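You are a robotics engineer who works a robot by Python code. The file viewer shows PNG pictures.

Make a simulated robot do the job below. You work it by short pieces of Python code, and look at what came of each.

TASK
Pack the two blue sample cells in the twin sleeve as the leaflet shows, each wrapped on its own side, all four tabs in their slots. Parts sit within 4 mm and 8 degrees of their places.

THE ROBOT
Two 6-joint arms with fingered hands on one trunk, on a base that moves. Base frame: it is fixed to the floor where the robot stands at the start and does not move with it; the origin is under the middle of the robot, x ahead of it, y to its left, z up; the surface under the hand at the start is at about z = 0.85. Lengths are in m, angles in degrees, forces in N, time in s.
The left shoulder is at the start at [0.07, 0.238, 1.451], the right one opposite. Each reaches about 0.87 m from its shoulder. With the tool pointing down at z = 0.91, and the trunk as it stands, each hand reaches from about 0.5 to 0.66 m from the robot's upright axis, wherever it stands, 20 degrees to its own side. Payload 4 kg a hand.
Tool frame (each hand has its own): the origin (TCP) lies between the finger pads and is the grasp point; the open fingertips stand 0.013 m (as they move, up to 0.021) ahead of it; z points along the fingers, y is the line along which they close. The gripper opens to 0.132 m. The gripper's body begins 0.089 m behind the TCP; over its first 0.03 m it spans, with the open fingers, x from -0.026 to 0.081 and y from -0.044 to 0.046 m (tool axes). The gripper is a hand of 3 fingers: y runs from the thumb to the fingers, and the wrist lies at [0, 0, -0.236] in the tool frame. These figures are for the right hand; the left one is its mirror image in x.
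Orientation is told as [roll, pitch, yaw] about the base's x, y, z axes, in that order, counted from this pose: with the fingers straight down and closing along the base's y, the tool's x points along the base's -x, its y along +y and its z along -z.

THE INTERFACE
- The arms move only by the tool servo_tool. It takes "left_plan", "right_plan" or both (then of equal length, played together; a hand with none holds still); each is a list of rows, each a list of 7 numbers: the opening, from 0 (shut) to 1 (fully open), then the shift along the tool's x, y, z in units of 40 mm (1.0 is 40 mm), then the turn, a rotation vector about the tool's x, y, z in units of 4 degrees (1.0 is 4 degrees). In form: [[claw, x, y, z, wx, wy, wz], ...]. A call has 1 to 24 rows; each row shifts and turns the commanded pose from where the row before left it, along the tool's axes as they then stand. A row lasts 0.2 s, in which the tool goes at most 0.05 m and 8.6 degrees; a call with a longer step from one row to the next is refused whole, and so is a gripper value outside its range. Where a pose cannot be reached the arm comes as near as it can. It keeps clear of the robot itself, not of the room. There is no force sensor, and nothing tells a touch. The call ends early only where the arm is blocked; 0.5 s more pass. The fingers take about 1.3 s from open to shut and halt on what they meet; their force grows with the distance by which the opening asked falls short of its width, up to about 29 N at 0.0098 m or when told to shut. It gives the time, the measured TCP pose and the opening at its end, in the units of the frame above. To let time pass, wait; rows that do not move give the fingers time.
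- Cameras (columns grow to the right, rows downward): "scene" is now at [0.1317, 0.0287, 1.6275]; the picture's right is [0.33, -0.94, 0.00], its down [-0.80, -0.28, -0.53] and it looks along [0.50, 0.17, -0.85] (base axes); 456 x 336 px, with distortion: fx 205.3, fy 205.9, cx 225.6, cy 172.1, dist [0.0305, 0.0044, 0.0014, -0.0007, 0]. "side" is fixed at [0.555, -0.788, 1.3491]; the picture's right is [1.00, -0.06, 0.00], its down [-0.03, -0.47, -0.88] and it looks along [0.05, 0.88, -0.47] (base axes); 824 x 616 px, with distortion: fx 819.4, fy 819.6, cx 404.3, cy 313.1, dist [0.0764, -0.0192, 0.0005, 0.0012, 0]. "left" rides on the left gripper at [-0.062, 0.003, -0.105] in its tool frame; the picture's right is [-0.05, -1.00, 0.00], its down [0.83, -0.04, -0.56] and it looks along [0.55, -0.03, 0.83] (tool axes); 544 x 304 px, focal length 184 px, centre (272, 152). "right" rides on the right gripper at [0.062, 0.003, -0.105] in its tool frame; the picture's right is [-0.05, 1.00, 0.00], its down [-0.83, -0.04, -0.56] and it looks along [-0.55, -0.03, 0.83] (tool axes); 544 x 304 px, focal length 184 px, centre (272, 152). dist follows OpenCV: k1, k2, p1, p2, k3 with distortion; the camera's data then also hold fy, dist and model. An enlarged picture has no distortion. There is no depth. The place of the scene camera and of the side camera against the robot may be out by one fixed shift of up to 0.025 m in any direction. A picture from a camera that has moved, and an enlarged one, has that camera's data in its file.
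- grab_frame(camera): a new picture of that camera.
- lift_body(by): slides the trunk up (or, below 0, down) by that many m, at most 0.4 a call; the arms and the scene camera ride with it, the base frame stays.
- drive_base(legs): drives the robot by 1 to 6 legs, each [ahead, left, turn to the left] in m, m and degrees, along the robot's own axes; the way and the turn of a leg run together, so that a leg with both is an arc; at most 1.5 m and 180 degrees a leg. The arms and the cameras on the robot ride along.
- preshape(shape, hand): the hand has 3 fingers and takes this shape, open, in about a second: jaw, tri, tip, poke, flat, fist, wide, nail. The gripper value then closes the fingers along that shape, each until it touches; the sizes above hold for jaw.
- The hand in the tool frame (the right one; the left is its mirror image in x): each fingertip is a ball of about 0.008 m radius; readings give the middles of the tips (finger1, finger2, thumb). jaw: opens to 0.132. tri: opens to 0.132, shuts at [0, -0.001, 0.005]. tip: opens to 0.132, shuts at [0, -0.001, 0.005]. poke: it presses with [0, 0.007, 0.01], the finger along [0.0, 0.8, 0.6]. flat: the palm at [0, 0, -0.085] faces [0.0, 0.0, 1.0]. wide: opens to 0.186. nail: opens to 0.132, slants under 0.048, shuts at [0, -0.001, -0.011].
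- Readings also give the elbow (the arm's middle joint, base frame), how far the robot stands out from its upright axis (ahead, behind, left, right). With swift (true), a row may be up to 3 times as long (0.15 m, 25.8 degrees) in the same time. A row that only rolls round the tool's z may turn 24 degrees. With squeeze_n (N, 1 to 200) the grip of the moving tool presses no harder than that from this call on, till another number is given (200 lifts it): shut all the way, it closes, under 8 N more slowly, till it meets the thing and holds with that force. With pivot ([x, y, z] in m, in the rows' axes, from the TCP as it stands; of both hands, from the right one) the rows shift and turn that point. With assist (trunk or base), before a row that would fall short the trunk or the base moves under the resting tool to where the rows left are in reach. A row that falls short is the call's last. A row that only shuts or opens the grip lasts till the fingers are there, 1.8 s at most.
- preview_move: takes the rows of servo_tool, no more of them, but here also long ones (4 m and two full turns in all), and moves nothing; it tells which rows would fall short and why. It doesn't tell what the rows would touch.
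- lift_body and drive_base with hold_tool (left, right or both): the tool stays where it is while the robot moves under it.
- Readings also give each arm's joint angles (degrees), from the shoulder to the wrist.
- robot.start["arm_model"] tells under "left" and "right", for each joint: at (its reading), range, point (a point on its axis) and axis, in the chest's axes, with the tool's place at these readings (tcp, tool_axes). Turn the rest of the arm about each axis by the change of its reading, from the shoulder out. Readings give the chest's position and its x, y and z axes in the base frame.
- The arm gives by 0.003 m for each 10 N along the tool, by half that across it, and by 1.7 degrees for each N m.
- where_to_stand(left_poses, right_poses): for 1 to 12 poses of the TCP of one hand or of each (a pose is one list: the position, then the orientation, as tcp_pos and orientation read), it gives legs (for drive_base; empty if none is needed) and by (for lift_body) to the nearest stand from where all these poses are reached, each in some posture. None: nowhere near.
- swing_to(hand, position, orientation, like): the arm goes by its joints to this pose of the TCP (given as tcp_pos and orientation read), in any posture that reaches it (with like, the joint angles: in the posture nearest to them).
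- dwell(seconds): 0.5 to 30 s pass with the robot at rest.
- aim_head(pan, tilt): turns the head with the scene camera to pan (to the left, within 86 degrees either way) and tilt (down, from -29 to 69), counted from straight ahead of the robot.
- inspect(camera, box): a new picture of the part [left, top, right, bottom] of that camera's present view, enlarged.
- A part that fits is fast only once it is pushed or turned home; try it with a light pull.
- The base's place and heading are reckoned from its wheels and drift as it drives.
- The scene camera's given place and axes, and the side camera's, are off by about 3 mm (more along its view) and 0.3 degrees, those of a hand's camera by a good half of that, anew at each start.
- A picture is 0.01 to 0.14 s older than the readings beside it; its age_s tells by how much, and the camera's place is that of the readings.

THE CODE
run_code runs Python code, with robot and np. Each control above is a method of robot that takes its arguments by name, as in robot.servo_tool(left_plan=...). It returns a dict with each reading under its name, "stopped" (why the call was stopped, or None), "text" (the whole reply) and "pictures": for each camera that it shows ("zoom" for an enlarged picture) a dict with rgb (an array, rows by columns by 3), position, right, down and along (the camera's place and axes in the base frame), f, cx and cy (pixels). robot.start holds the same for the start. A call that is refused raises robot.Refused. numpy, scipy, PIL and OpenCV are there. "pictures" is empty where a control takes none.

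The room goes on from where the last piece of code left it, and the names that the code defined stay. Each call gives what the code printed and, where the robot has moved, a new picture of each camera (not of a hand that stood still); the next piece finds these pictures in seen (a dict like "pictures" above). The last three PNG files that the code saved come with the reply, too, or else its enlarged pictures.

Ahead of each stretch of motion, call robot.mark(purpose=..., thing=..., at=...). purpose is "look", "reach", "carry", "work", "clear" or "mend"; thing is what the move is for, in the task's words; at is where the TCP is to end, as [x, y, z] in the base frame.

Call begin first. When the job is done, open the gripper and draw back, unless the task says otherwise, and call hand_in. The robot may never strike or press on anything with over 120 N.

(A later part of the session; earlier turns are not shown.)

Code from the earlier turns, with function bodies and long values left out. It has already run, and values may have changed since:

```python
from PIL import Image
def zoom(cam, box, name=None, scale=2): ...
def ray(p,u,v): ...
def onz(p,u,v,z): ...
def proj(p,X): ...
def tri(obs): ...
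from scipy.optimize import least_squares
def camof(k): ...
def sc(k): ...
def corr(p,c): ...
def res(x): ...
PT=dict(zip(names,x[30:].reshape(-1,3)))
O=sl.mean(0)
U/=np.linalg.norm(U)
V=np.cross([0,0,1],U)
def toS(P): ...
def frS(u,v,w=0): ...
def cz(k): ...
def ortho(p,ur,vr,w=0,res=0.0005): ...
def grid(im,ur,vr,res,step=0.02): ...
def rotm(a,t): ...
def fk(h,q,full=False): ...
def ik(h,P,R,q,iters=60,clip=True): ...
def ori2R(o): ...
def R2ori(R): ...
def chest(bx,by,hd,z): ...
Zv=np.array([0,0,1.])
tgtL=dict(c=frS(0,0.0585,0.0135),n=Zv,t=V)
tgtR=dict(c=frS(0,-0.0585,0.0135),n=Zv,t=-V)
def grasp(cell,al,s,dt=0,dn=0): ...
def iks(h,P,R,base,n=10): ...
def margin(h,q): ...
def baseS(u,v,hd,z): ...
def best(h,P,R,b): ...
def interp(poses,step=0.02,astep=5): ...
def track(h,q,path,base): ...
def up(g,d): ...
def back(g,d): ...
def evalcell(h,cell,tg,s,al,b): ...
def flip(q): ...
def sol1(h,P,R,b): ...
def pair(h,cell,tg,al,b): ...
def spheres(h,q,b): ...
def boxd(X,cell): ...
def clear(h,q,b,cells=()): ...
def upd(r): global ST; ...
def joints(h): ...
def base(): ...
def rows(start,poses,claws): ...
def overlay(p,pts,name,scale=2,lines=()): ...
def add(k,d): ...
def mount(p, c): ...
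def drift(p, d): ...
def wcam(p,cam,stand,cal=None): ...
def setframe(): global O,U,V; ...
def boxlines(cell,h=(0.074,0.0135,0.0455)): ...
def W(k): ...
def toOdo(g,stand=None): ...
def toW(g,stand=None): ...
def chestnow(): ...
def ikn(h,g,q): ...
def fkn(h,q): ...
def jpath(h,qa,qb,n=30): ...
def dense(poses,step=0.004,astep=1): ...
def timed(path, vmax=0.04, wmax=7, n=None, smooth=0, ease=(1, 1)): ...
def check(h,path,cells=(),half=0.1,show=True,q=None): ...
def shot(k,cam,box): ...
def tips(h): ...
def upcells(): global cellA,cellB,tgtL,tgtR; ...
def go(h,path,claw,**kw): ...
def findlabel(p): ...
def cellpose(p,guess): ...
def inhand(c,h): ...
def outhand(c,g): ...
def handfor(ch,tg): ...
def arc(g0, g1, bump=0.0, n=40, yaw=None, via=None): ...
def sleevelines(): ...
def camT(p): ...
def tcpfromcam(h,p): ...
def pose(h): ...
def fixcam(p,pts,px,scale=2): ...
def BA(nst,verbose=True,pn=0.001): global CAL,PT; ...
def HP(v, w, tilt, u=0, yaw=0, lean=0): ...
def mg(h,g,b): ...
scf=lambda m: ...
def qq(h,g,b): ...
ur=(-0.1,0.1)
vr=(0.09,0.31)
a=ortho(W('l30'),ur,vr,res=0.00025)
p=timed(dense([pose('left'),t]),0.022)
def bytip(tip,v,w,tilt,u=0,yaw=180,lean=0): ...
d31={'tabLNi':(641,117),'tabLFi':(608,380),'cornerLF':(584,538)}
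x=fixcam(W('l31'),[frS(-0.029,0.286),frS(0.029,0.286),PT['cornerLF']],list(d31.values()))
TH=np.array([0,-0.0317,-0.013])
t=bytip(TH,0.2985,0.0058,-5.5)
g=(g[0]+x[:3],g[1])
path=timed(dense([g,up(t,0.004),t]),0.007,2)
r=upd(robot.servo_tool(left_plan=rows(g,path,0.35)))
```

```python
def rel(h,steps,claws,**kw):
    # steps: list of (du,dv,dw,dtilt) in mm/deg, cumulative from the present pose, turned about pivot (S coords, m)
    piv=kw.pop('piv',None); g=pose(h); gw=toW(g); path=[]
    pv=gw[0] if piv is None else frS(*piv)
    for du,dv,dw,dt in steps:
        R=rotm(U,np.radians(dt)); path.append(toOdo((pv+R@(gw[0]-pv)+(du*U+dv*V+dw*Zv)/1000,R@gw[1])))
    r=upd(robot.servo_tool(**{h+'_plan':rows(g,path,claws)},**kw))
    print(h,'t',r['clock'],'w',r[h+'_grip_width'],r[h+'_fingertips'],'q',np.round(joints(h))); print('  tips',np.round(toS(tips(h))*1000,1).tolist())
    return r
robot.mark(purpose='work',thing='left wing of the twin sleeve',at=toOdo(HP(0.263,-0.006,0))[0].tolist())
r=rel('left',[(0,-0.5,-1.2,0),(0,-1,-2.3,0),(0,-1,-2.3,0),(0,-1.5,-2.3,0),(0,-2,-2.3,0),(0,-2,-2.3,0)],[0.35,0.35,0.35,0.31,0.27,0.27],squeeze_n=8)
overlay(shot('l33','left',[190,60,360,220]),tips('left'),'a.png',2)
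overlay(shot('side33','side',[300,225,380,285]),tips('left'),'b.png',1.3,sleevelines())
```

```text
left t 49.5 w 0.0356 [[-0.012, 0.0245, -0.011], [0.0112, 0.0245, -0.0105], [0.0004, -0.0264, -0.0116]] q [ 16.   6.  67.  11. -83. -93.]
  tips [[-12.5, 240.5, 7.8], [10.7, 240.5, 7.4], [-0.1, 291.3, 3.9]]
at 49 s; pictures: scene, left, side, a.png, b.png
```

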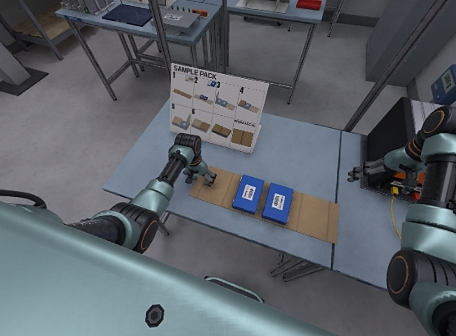

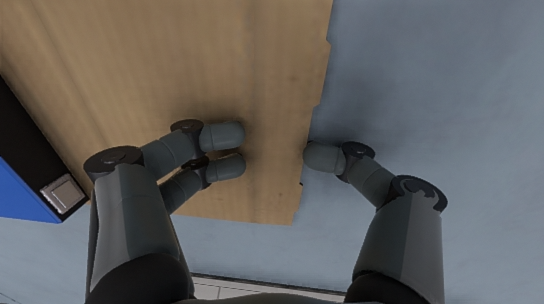

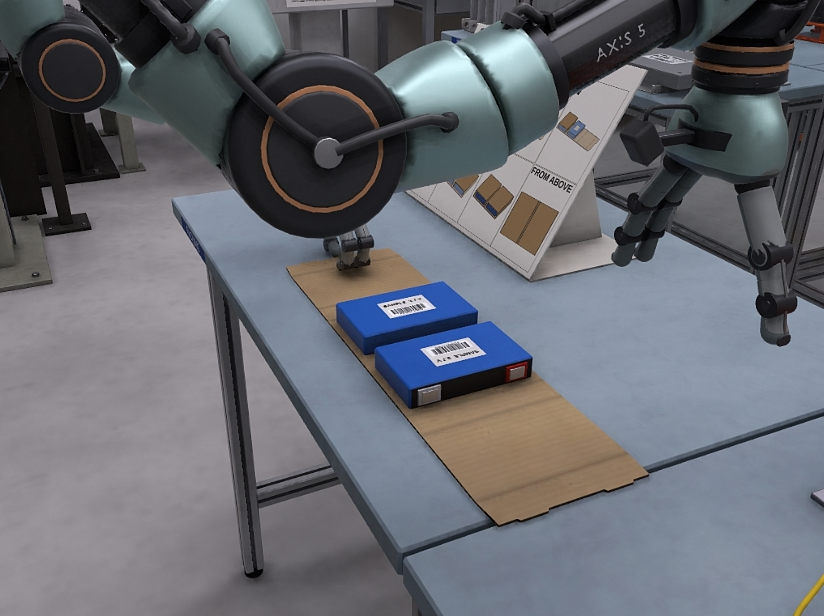

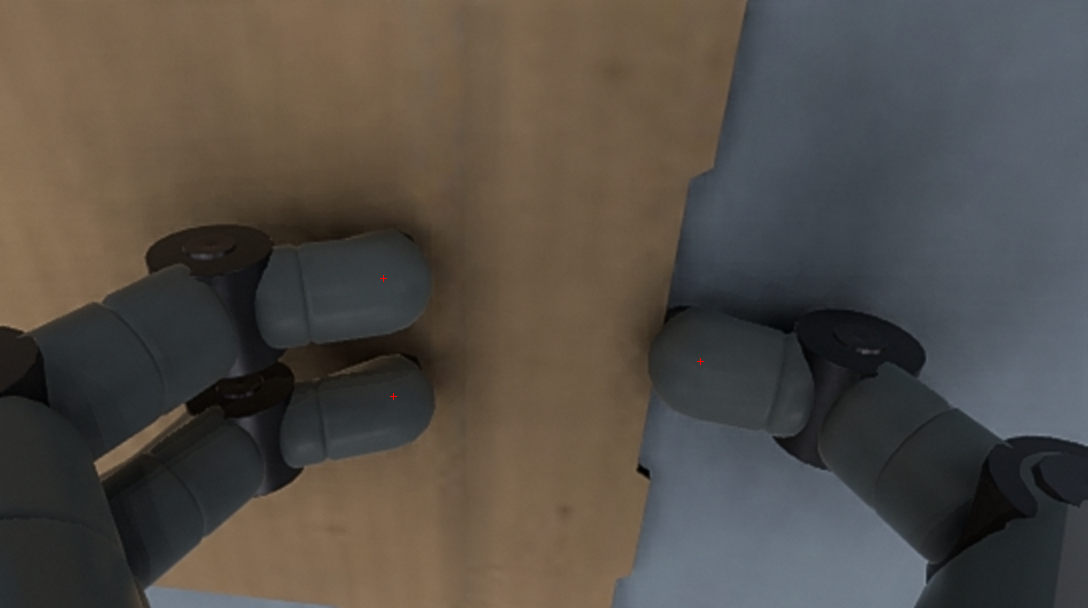

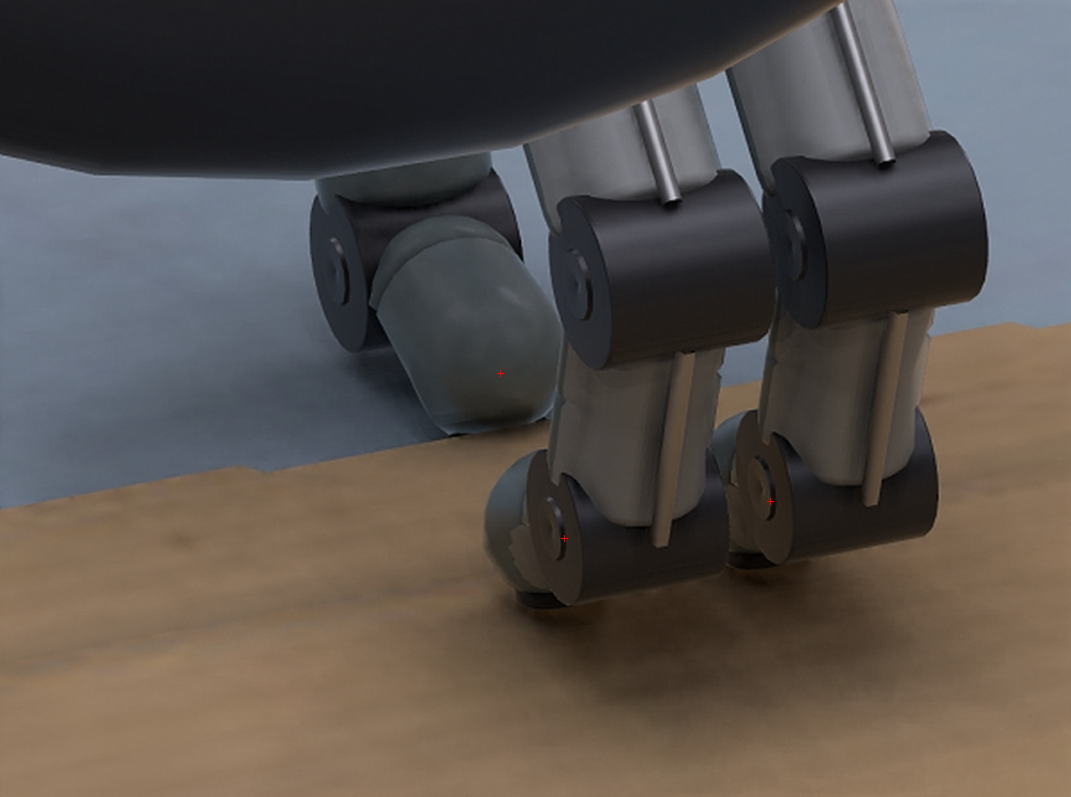

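```python
r=rel('left',[(0,0,-0.6,0.5),(0,0,-1,2),(0,0,-1,4.5),(0,0,-1,7),(0,0,-1,8.5)],[0.24]*5,piv=(0,0.24,0),squeeze_n=8)
overlay(shot('l34','left',[190,60,360,220]),tips('left'),'a.png',2)
overlay(shot('side34','side',[280,225,400,290]),tips('left'),'b.png',1.3,sleevelines())
```

```text
left t 51.0 w 0.0297 [[-0.0124, 0.0226, -0.0126], [0.0114, 0.0203, -0.0118], [0.0001, -0.0261, -0.0111]] q [ 16.   2.  68.  -1. -84. -90.]
  tips [[-13.6, 242.4, 7.5], [10.2, 244.8, 6.8], [-1.1, 291.1, 8.5]]
at 51 s; pictures: scene, left, side, a.png, b.png
```

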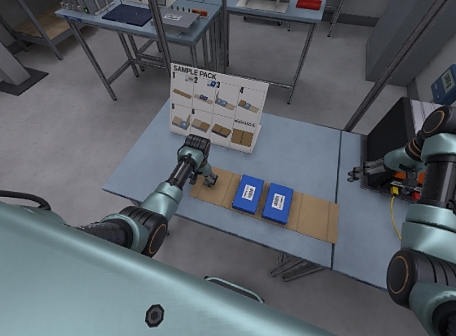

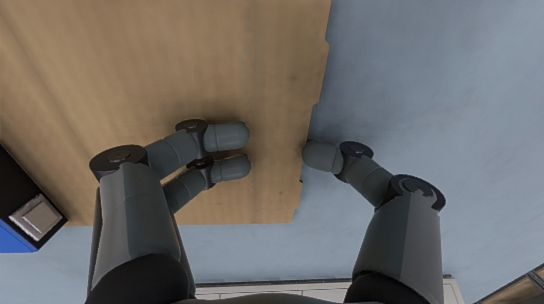

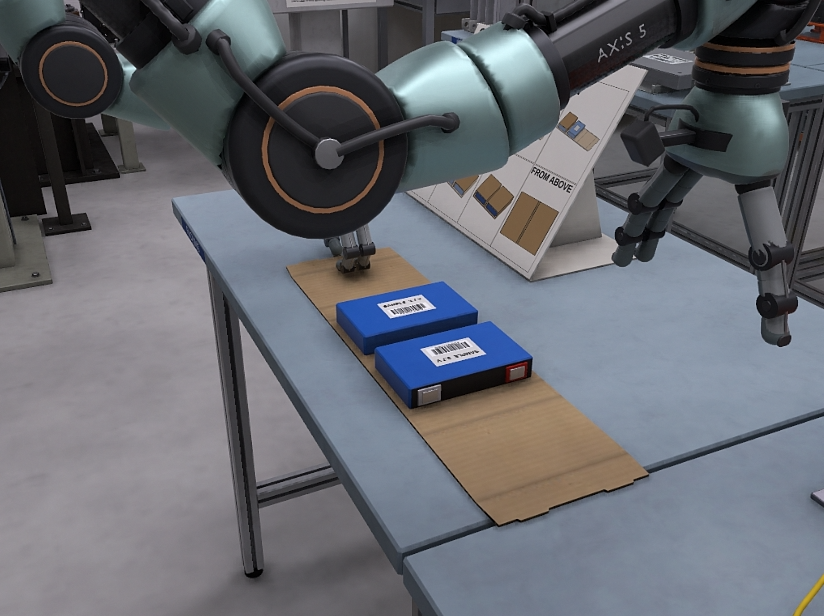

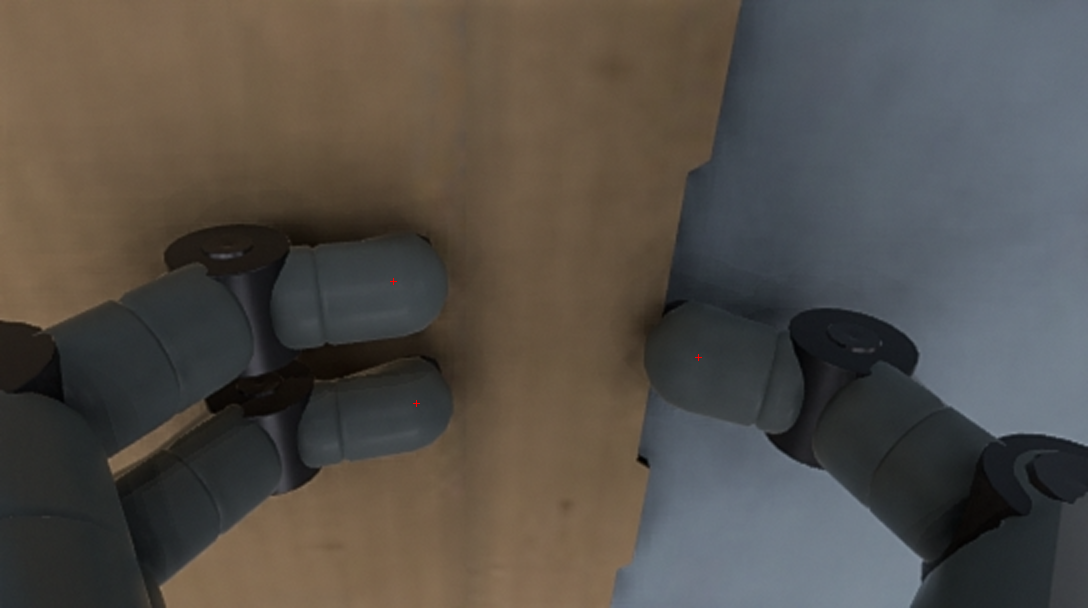

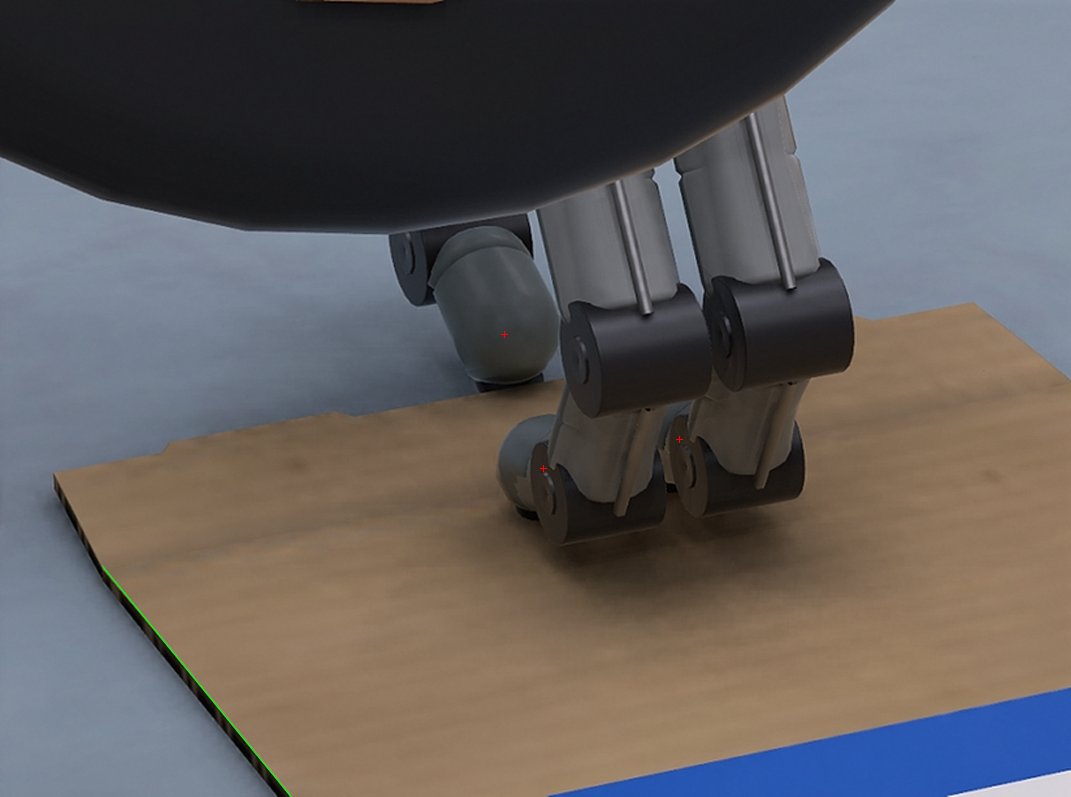

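```python
L1,L2,L3,C1,TB=0.0353,0.1062,0.0326,0.112,0.003
SH=np.zeros(3)   # sleeve shift du,dv,yaw
def frS2(u,v,w=0,sh=None):
    sh=SH if sh is None else sh
    c,s=np.cos(sh[2]),np.sin(sh[2]); return frS(c*u-s*v+sh[0],s*u+c*v+sh[1],w)
def chain(th):
    a=np.radians(np.cumsum(th)); p=[np.array([C1,-TB/2])]
    for L,x in zip([L1,L2,L3],a): p.append(p[-1]+L*np.array([np.cos(x),np.sin(x)]))
    return p,a
def wingpt(side,th,panel,s,u,face=1,sh=None):
    # face +1: the inner (printed) face, -1: the outer
    p,a=chain(th); x=a[panel-1]; q=p[panel-1]+s*np.array([np.cos(x),np.sin(x)])+face*TB/2*np.array([-np.sin(x),np.cos(x)])
    return frS2(u,side*q[0],q[1],sh)
def winglines(side,th,faces=(1,)):
    L=[]
    for f in faces:
        for su in(-1,1):
            L+=[(wingpt(side,th,1,0,su*.082,f),wingpt(side,th,1,L1,su*.082,f)),(wingpt(side,th,2,0,su*.082,f),wingpt(side,th,2,L2,su*.082,f))]
            o=[(0,.082),(L3,.079),(L3,.061),(L3+.003,.059),(L3+.003,.031),(L3,.029),(L3,0)]
            L+=[(wingpt(side,th,3,a[0],su*a[1],f),wingpt(side,th,3,b[0],su*b[1],f)) for a,b in zip(o[:-1],o[1:])]
        for k in(2,3): L.append((wingpt(side,th,k,0,-.082,f),wingpt(side,th,k,0,.082,f)))
    return L
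def sleevelines():
    L=[]
    for sv in(-1,1):
        for su in(-1,1):
            cs=[frS2(su*a,sv*b) for a,b in[(0.028,0.0033),(0.062,0.0033),(0.062,0.0083),(0.028,0.0083)]]
            L+=[(cs[i],cs[(i+1)%4]) for i in range(4)]
        L.append((frS2(sv*0.082,-0.112),frS2(sv*0.082,0.112)))
    return L
overlay(W('side34'),[],'a.png',1.3,winglines(1,[0,0,0]))
overlay(shot('side35','side',[480,450,660,540]),[],'b.png',1.3,winglines(-1,[0,0,0]))
overlay(shot('sc35','scene',[228,170,298,228]),[],'c.png',2,sleevelines())
```

```text
at 51 s; pictures: a.png, b.png, c.png
```

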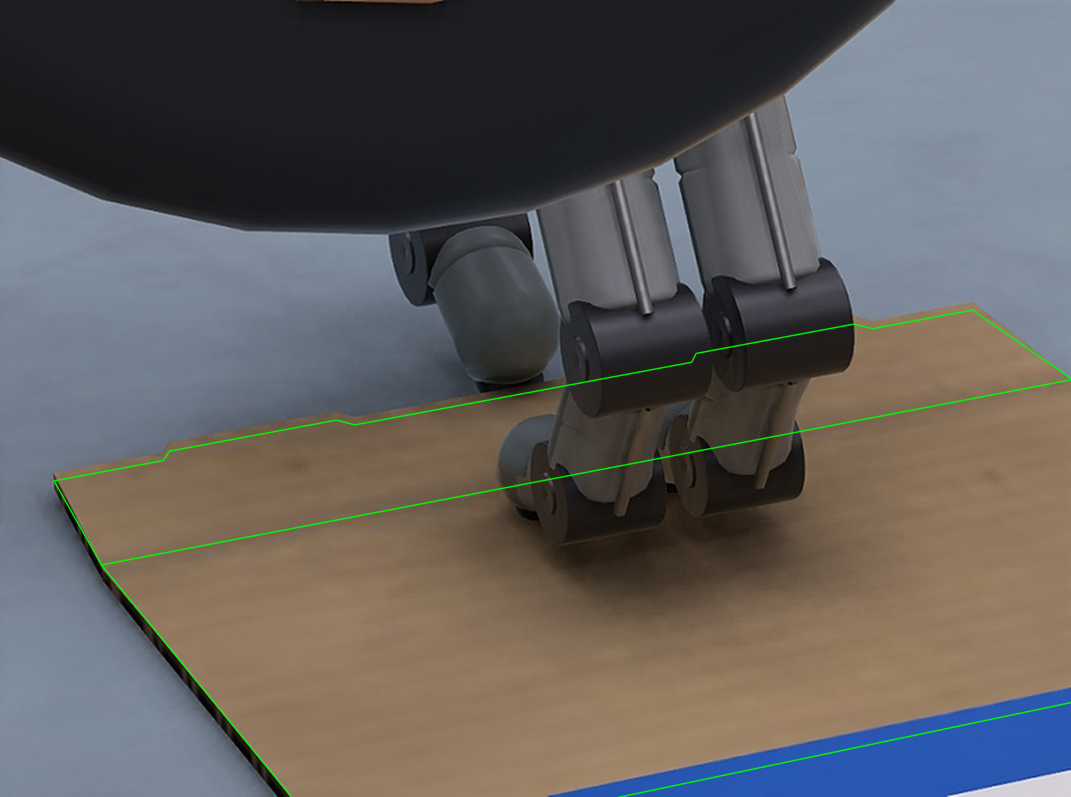

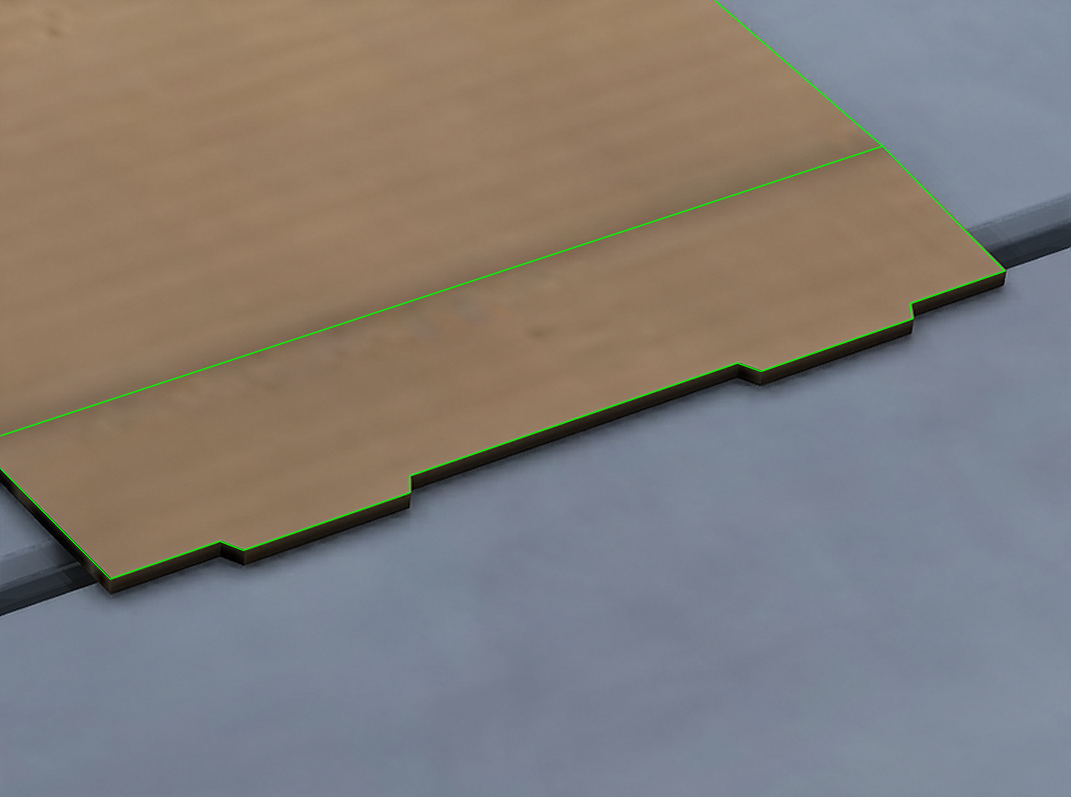

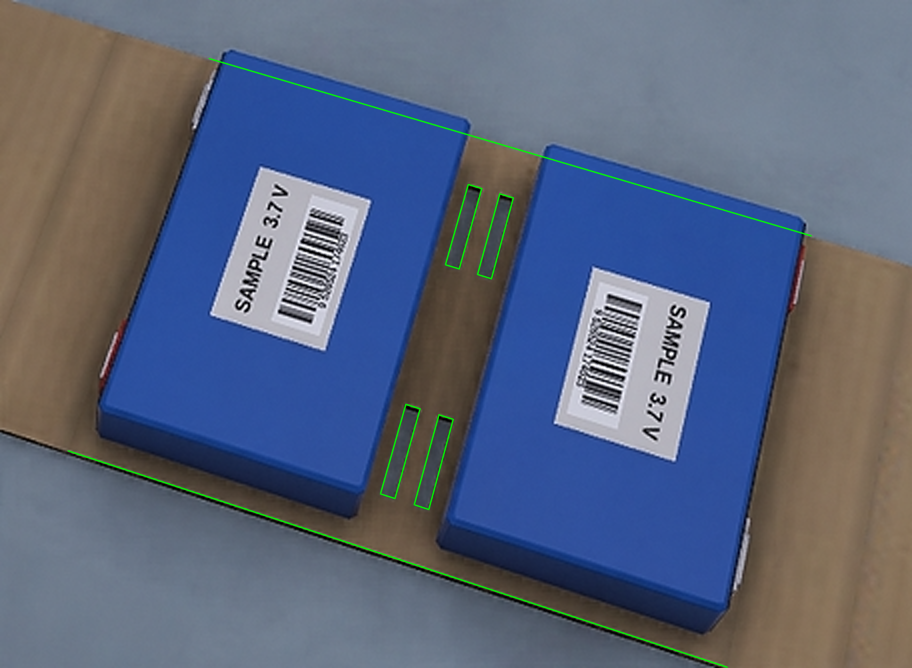

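```python
robot.mark(purpose='mend',thing='left wing of the twin sleeve',at=toOdo(HP(0.265,-0.005,0))[0].tolist())
r=rel('left',[(0,1.5,0,-2),(0,2.5,-1,-5.5),(0,2.5,-2.5,-9),(0,1.5,-3.4,-11),(0,0,-3.4,-11),(0,-0.8,-3.4,-11)],[0.24]*6,piv=(0,0.2865,0.001))
overlay(shot('l36','left',[190,60,360,220]),tips('left'),'a.png',2)
overlay(shot('side36','side',[280,225,400,290]),tips('left'),'b.png',1.3,winglines(1,[0,0,0]))
```

```text
left t 52.6 w 0.0323 [[-0.0122, 0.0232, -0.0112], [0.0126, 0.0229, -0.0113], [-0.0004, -0.0264, -0.0114]] q [ 16.   7.  67.  14. -84. -94.]
  tips [[-13.2, 244.0, 10.1], [11.6, 244.2, 10.1], [-1.3, 293.1, 3.6]]
at 53 s; pictures: scene, left, side, a.png, b.png
```

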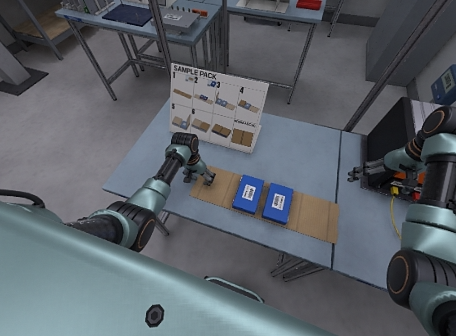

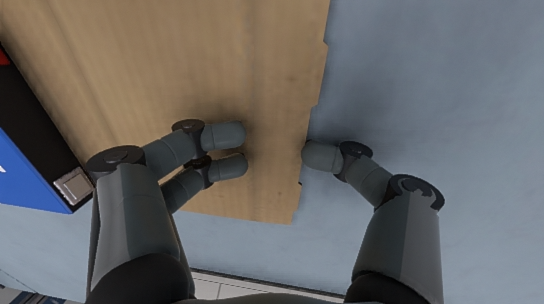

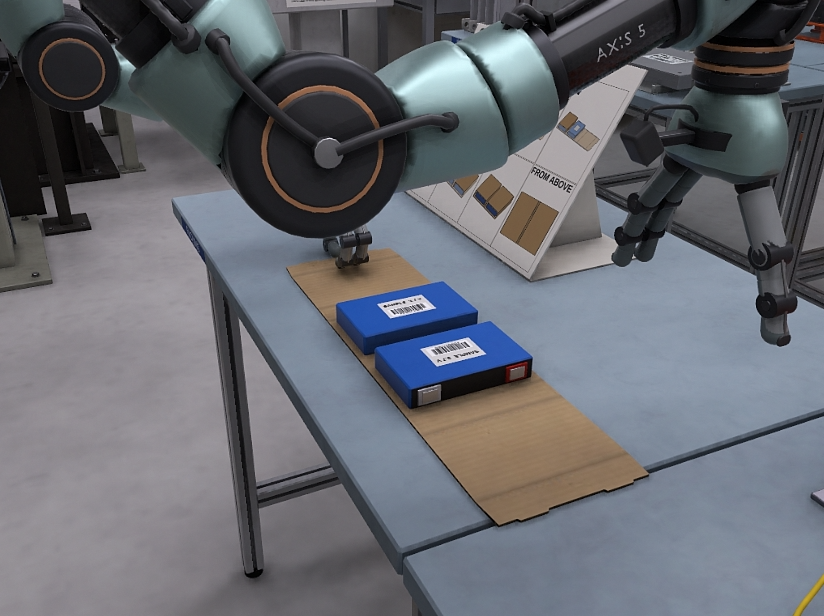

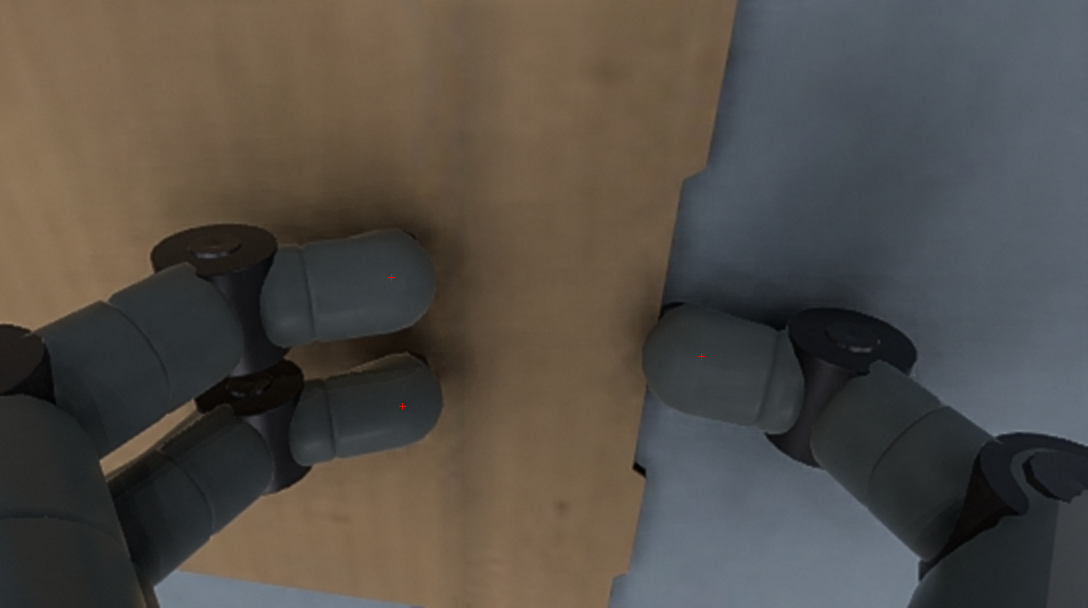

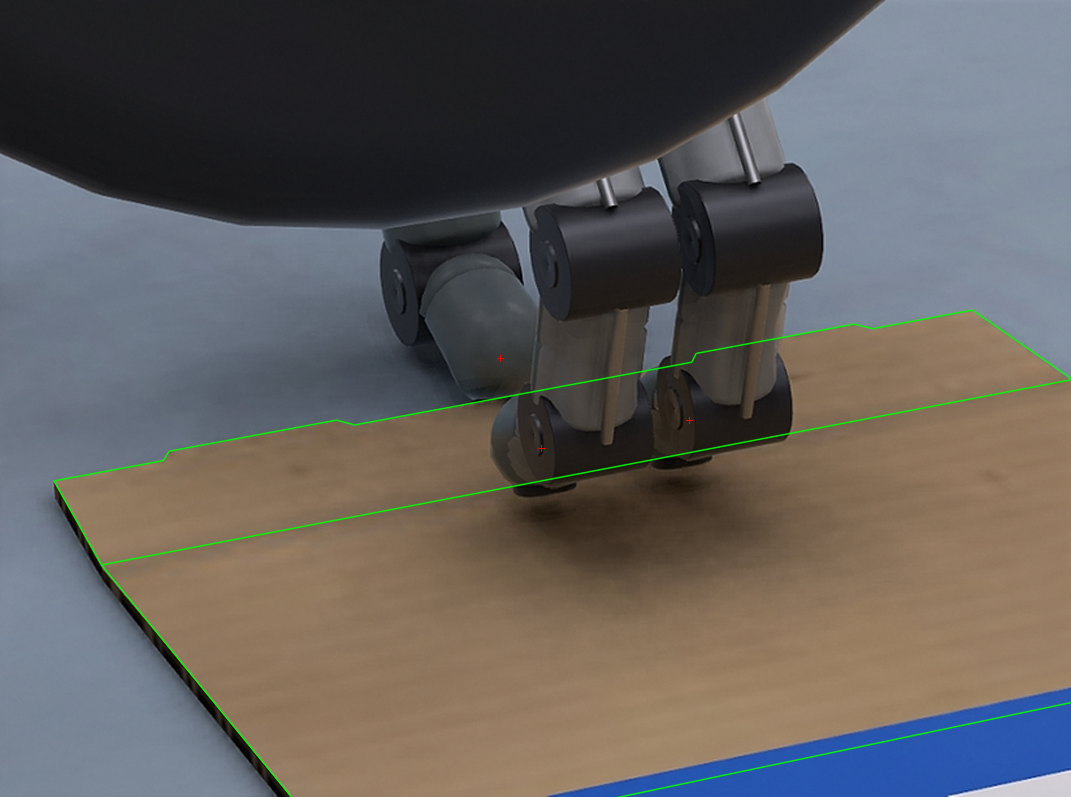

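```python
robot.mark(purpose='work',thing='left wing of the twin sleeve',at=toOdo(HP(0.262,0.015,0))[0].tolist())
r=rel('left',[(0,-0.6,1,0),(0,-1.0,3,0),(0,-1.4,6,0),(0,-1.9,10,0),(0,-2.6,14,0),(0,-3.3,18,0),(0,-3.7,20,0)],[0.24]*7)
overlay(shot('l37','left',[190,60,360,220]),tips('left'),'a.png',2)
overlay(shot('side37','side',[270,225,420,320]),tips('left'),'b.png',1.3,winglines(1,[0,0,0]))
```

```text
left t 54.2 w 0.0319 [[-0.0122, 0.0232, -0.0112], [0.0126, 0.0229, -0.0113], [-0.0002, -0.0243, -0.0124]] q [ 15.   7.  72.  14. -87. -93.]
  tips [[-14.2, 240.6, 30.4], [10.6, 240.9, 30.4], [-2.2, 287.8, 25.1]]
at 54 s; pictures: scene, left, side, a.png, b.png
```

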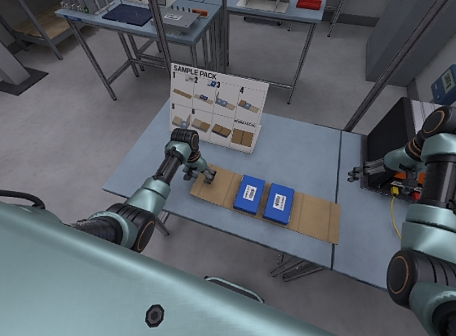

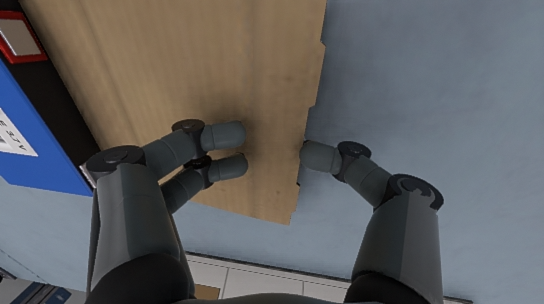

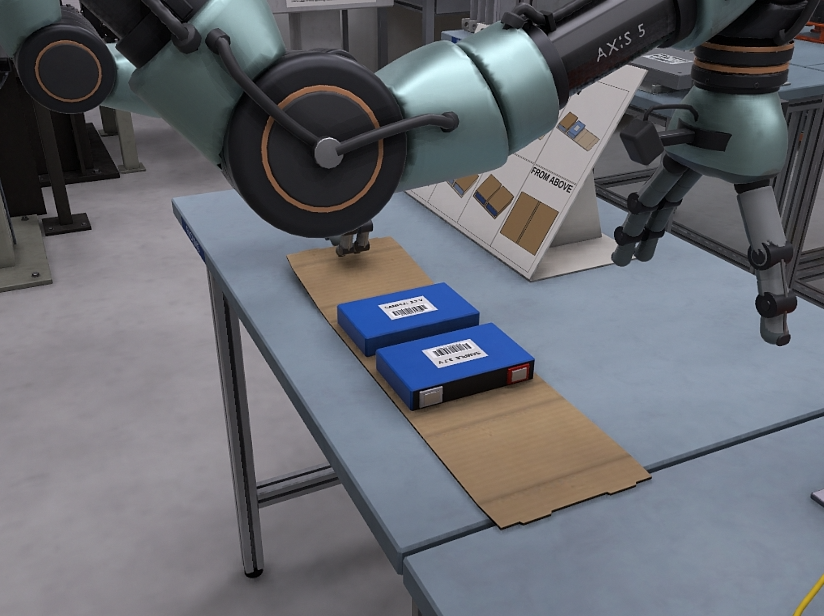

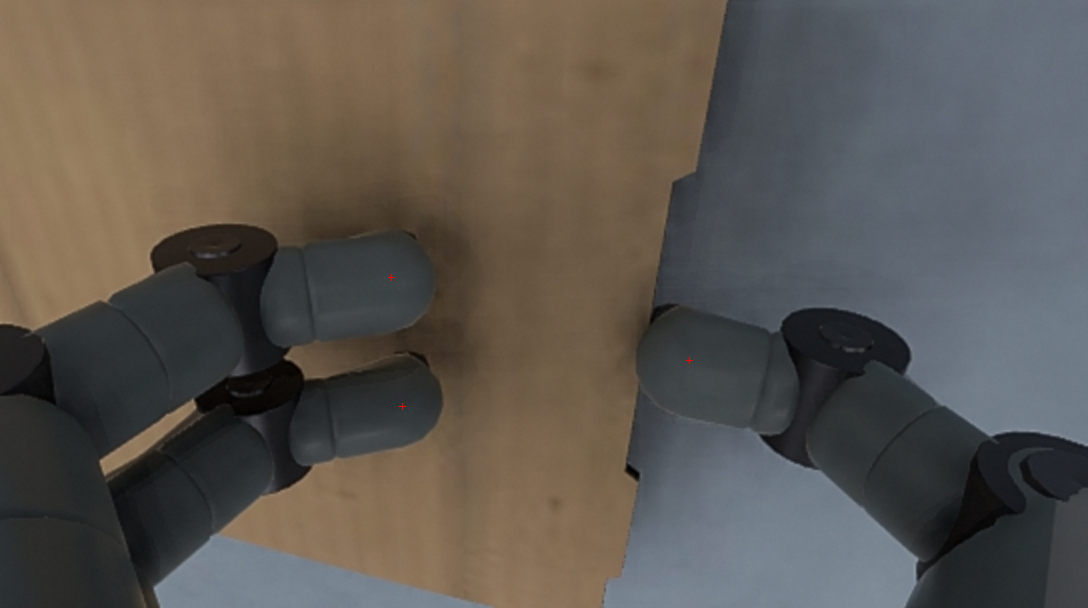

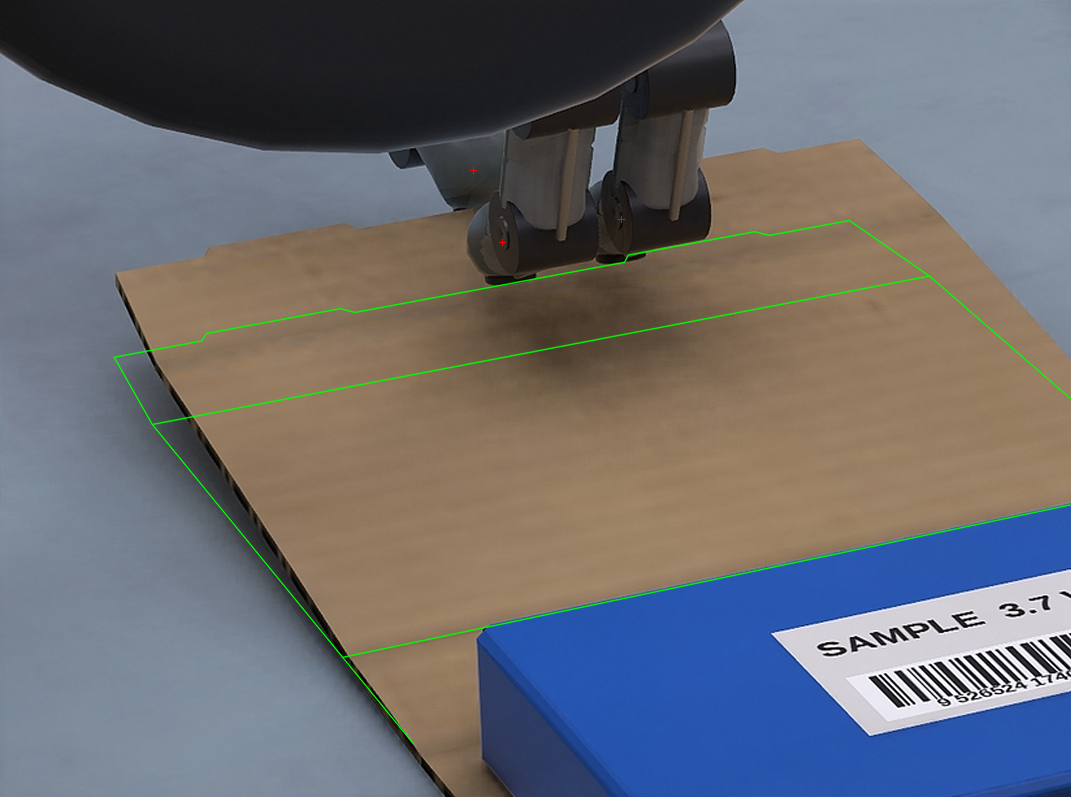

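```python
overlay(shot('side38','side',[480,450,660,540]),[],'b.png',1.3,winglines(-1,[0,0,0]))
overlay(shot('sc38','scene',[228,170,298,228]),[],'c.png',2,sleevelines())
overlay(shot('side39','side',[275,245,375,365]),[],'a.png',1.3)
```

```text
at 54 s; pictures: b.png, c.png, a.png
```

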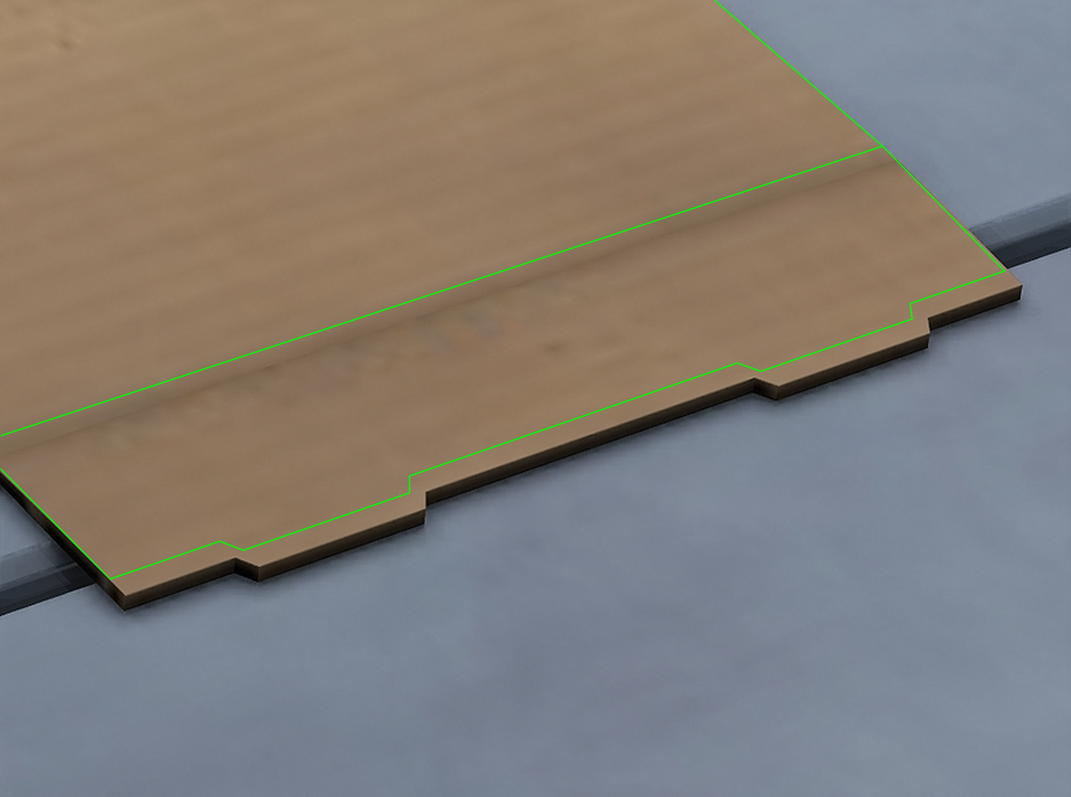

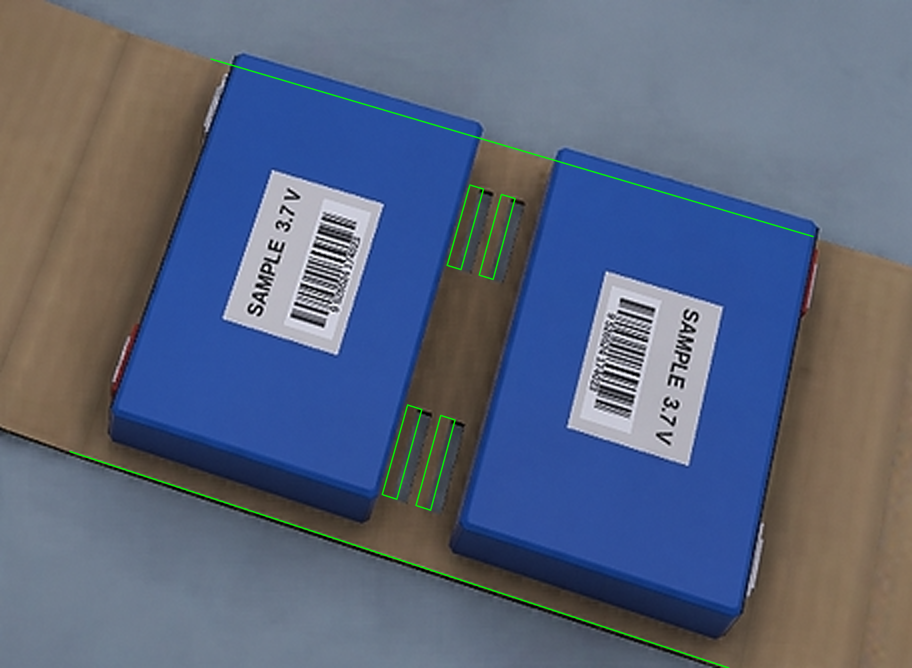

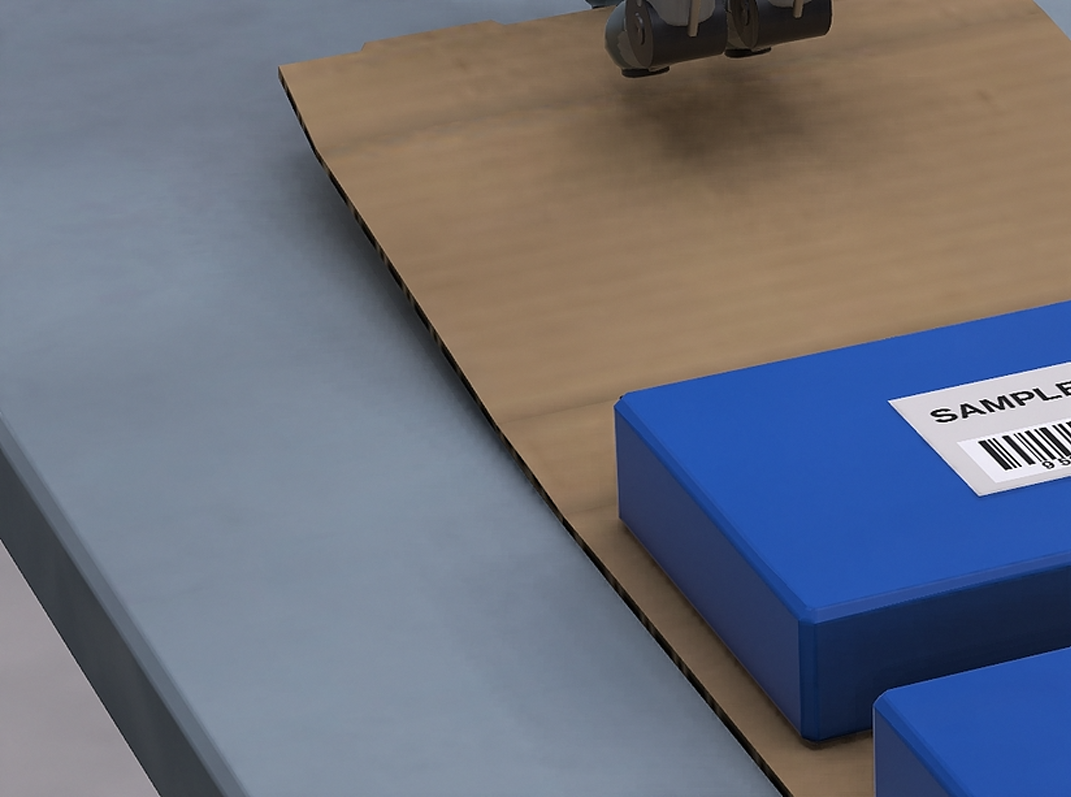

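```python
def fitsh(ob):
    global SH
    s=least_squares(lambda x:np.concatenate([proj(W(k),frS2(*p,sh=x))[0]*sc(k)-px for k,p,px in ob]),SH,x_scale=0.001)
    SH=s.x; print('SH',np.round(SH[:2]*1000,2),np.round(np.degrees(SH[2]),2),'rms',s.fun.std().round(2))
def fitwing(side,th0,ob,free=()):
    def res(x):
        r=[]
        for k,f,px in ob:
            p=W(k)
            if k in free: p=corr(p,np.r_[x[3+3*free.index(k):6+3*free.index(k)],0,0,0])
            r.append((proj(p,wingpt(side,x[:3],*f))[0]*sc(k)-px)/1.5)
        return np.concatenate(r+[x[3:]/0.0012,(x[:3]-th0)/40])
    s=least_squares(res,np.r_[th0,np.zeros(3*len(free))],x_scale=np.r_[np.ones(3),np.ones(3*len(free))*0.001])
    sd=np.sqrt(np.diag(np.linalg.inv(s.jac.T@s.jac)))[:3]
    p,a=chain(s.x[:3]); print('th',np.round(s.x[:3],1),'sd',np.round(sd,1),'rms',s.fun.std().round(2),'chain',np.round(np.array(p)*1000,1).tolist(), np.round(s.x[3:]*1000,1))
    return s.x[:3]
fitsh([('side38',(-.079,-.2861,0),(126,595)),('side38',(.079,-.2861,0),(1021,286))])
th=fitwing(1,np.array([4,3,1.]),[('side39',(3,L3,-.079),(279,66)),('side39',(3,0,-.082),(321,160)),('side39',(2,0,-.082),(497,423)),('side37',(3,L3,.079),(860,139))])
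overlay(W('side39'),[],'a.png',1.3,winglines(1,th)+sleevelines())
overlay(W('l37'),[],'b.png',2,winglines(1,th))
```

```text
SH [ 0.11 -3.75] 0.01 rms 0.83
th [3.1 2.7 7.9] sd [0.5 0.7 1. ] rms 0.94 chain [[112.0, -1.5], [147.2, 0.4], [252.9, 11.1], [284.6, 18.8]] []
at 54 s; pictures: a.png, b.png
```

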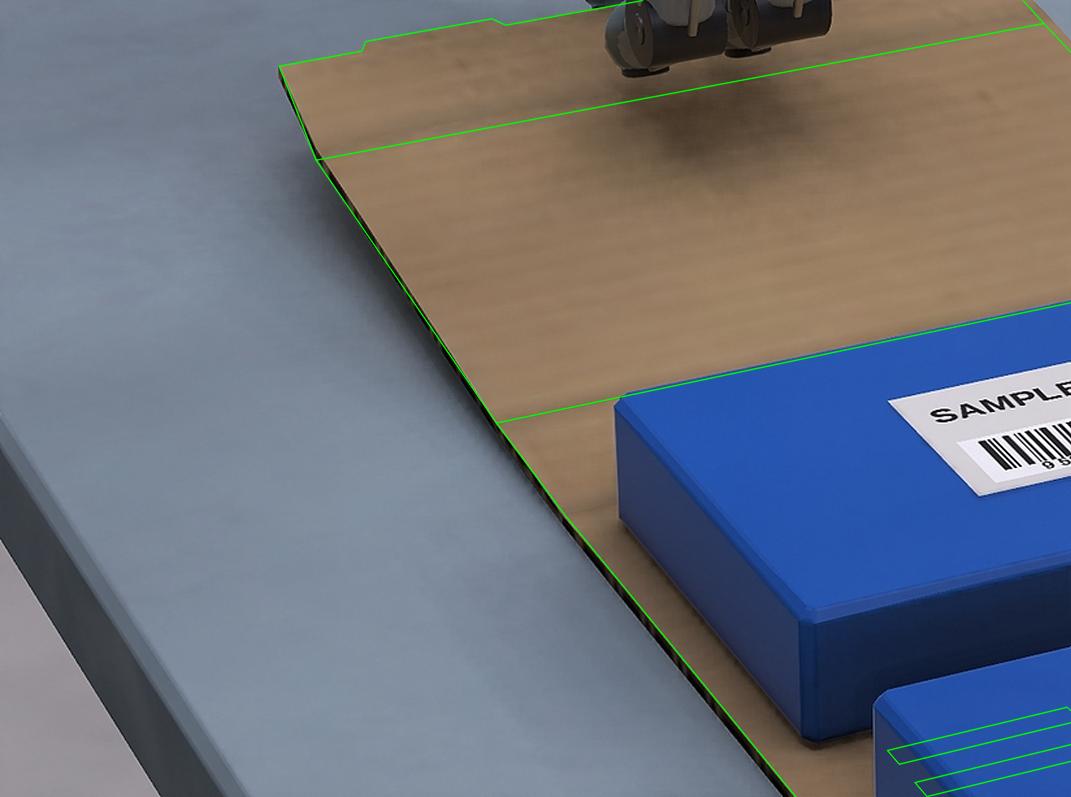

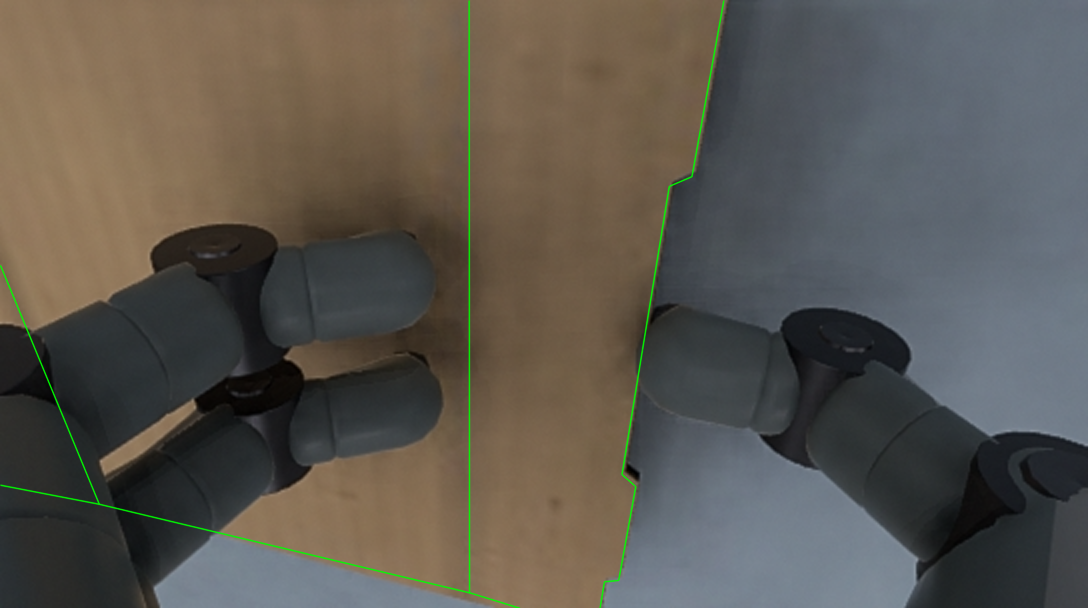

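```python
def ease(n):
    w=np.ones(n); w[0]=w[-1]=0.35; w[1]=w[-2]=0.75; return np.cumsum(w)/w.sum()
c1=np.array([C1+SH[1],-0.0015]); e0=np.array([0.2846+SH[1],0.0188]); r0=np.linalg.norm(e0-c1); a0=np.arctan2(*(e0-c1)[::-1])
steps=[]
for s in ease(13):
    a=a0+s*(np.radians(45)-a0); rr=r0-0.0032*s**1.3
    e=c1+rr*np.array([np.cos(a),np.sin(a)])-e0; steps.append((0,e[0]*1000,e[1]*1000,12*s))
print(np.round(steps[-1],1))
robot.mark(purpose='work',thing='left wing of the twin sleeve',at=toOdo(HP(0.21,0.112,0))[0].tolist())
r=rel('left',steps,[0.24]*len(steps),piv=(0,*e0))
overlay(shot('l40','left',[60,0,400,260]),tips('left'),'a.png',2)
overlay(shot('sc40','scene',[180,140,260,220]),tips('left'),'b.png',2)
overlay(shot('side40','side',[270,200,440,370]),tips('left'),'c.png',1.3,sleevelines())
```

```text
[  0.  -52.  100.3  12. ]
left t 57.3 w 0.0314 [[-0.0122, 0.0232, -0.0112], [0.0126, 0.0229, -0.0113], [-0.0002, -0.0243, -0.0124]] q [  16.   -8.   89.  -11. -105.  -91.]
  tips [[-14.9, 184.4, 121.7], [10.0, 184.5, 121.7], [-2.5, 231.6, 125.9]]
at 57 s; pictures: scene, left, side, a.png, b.png, c.png
```

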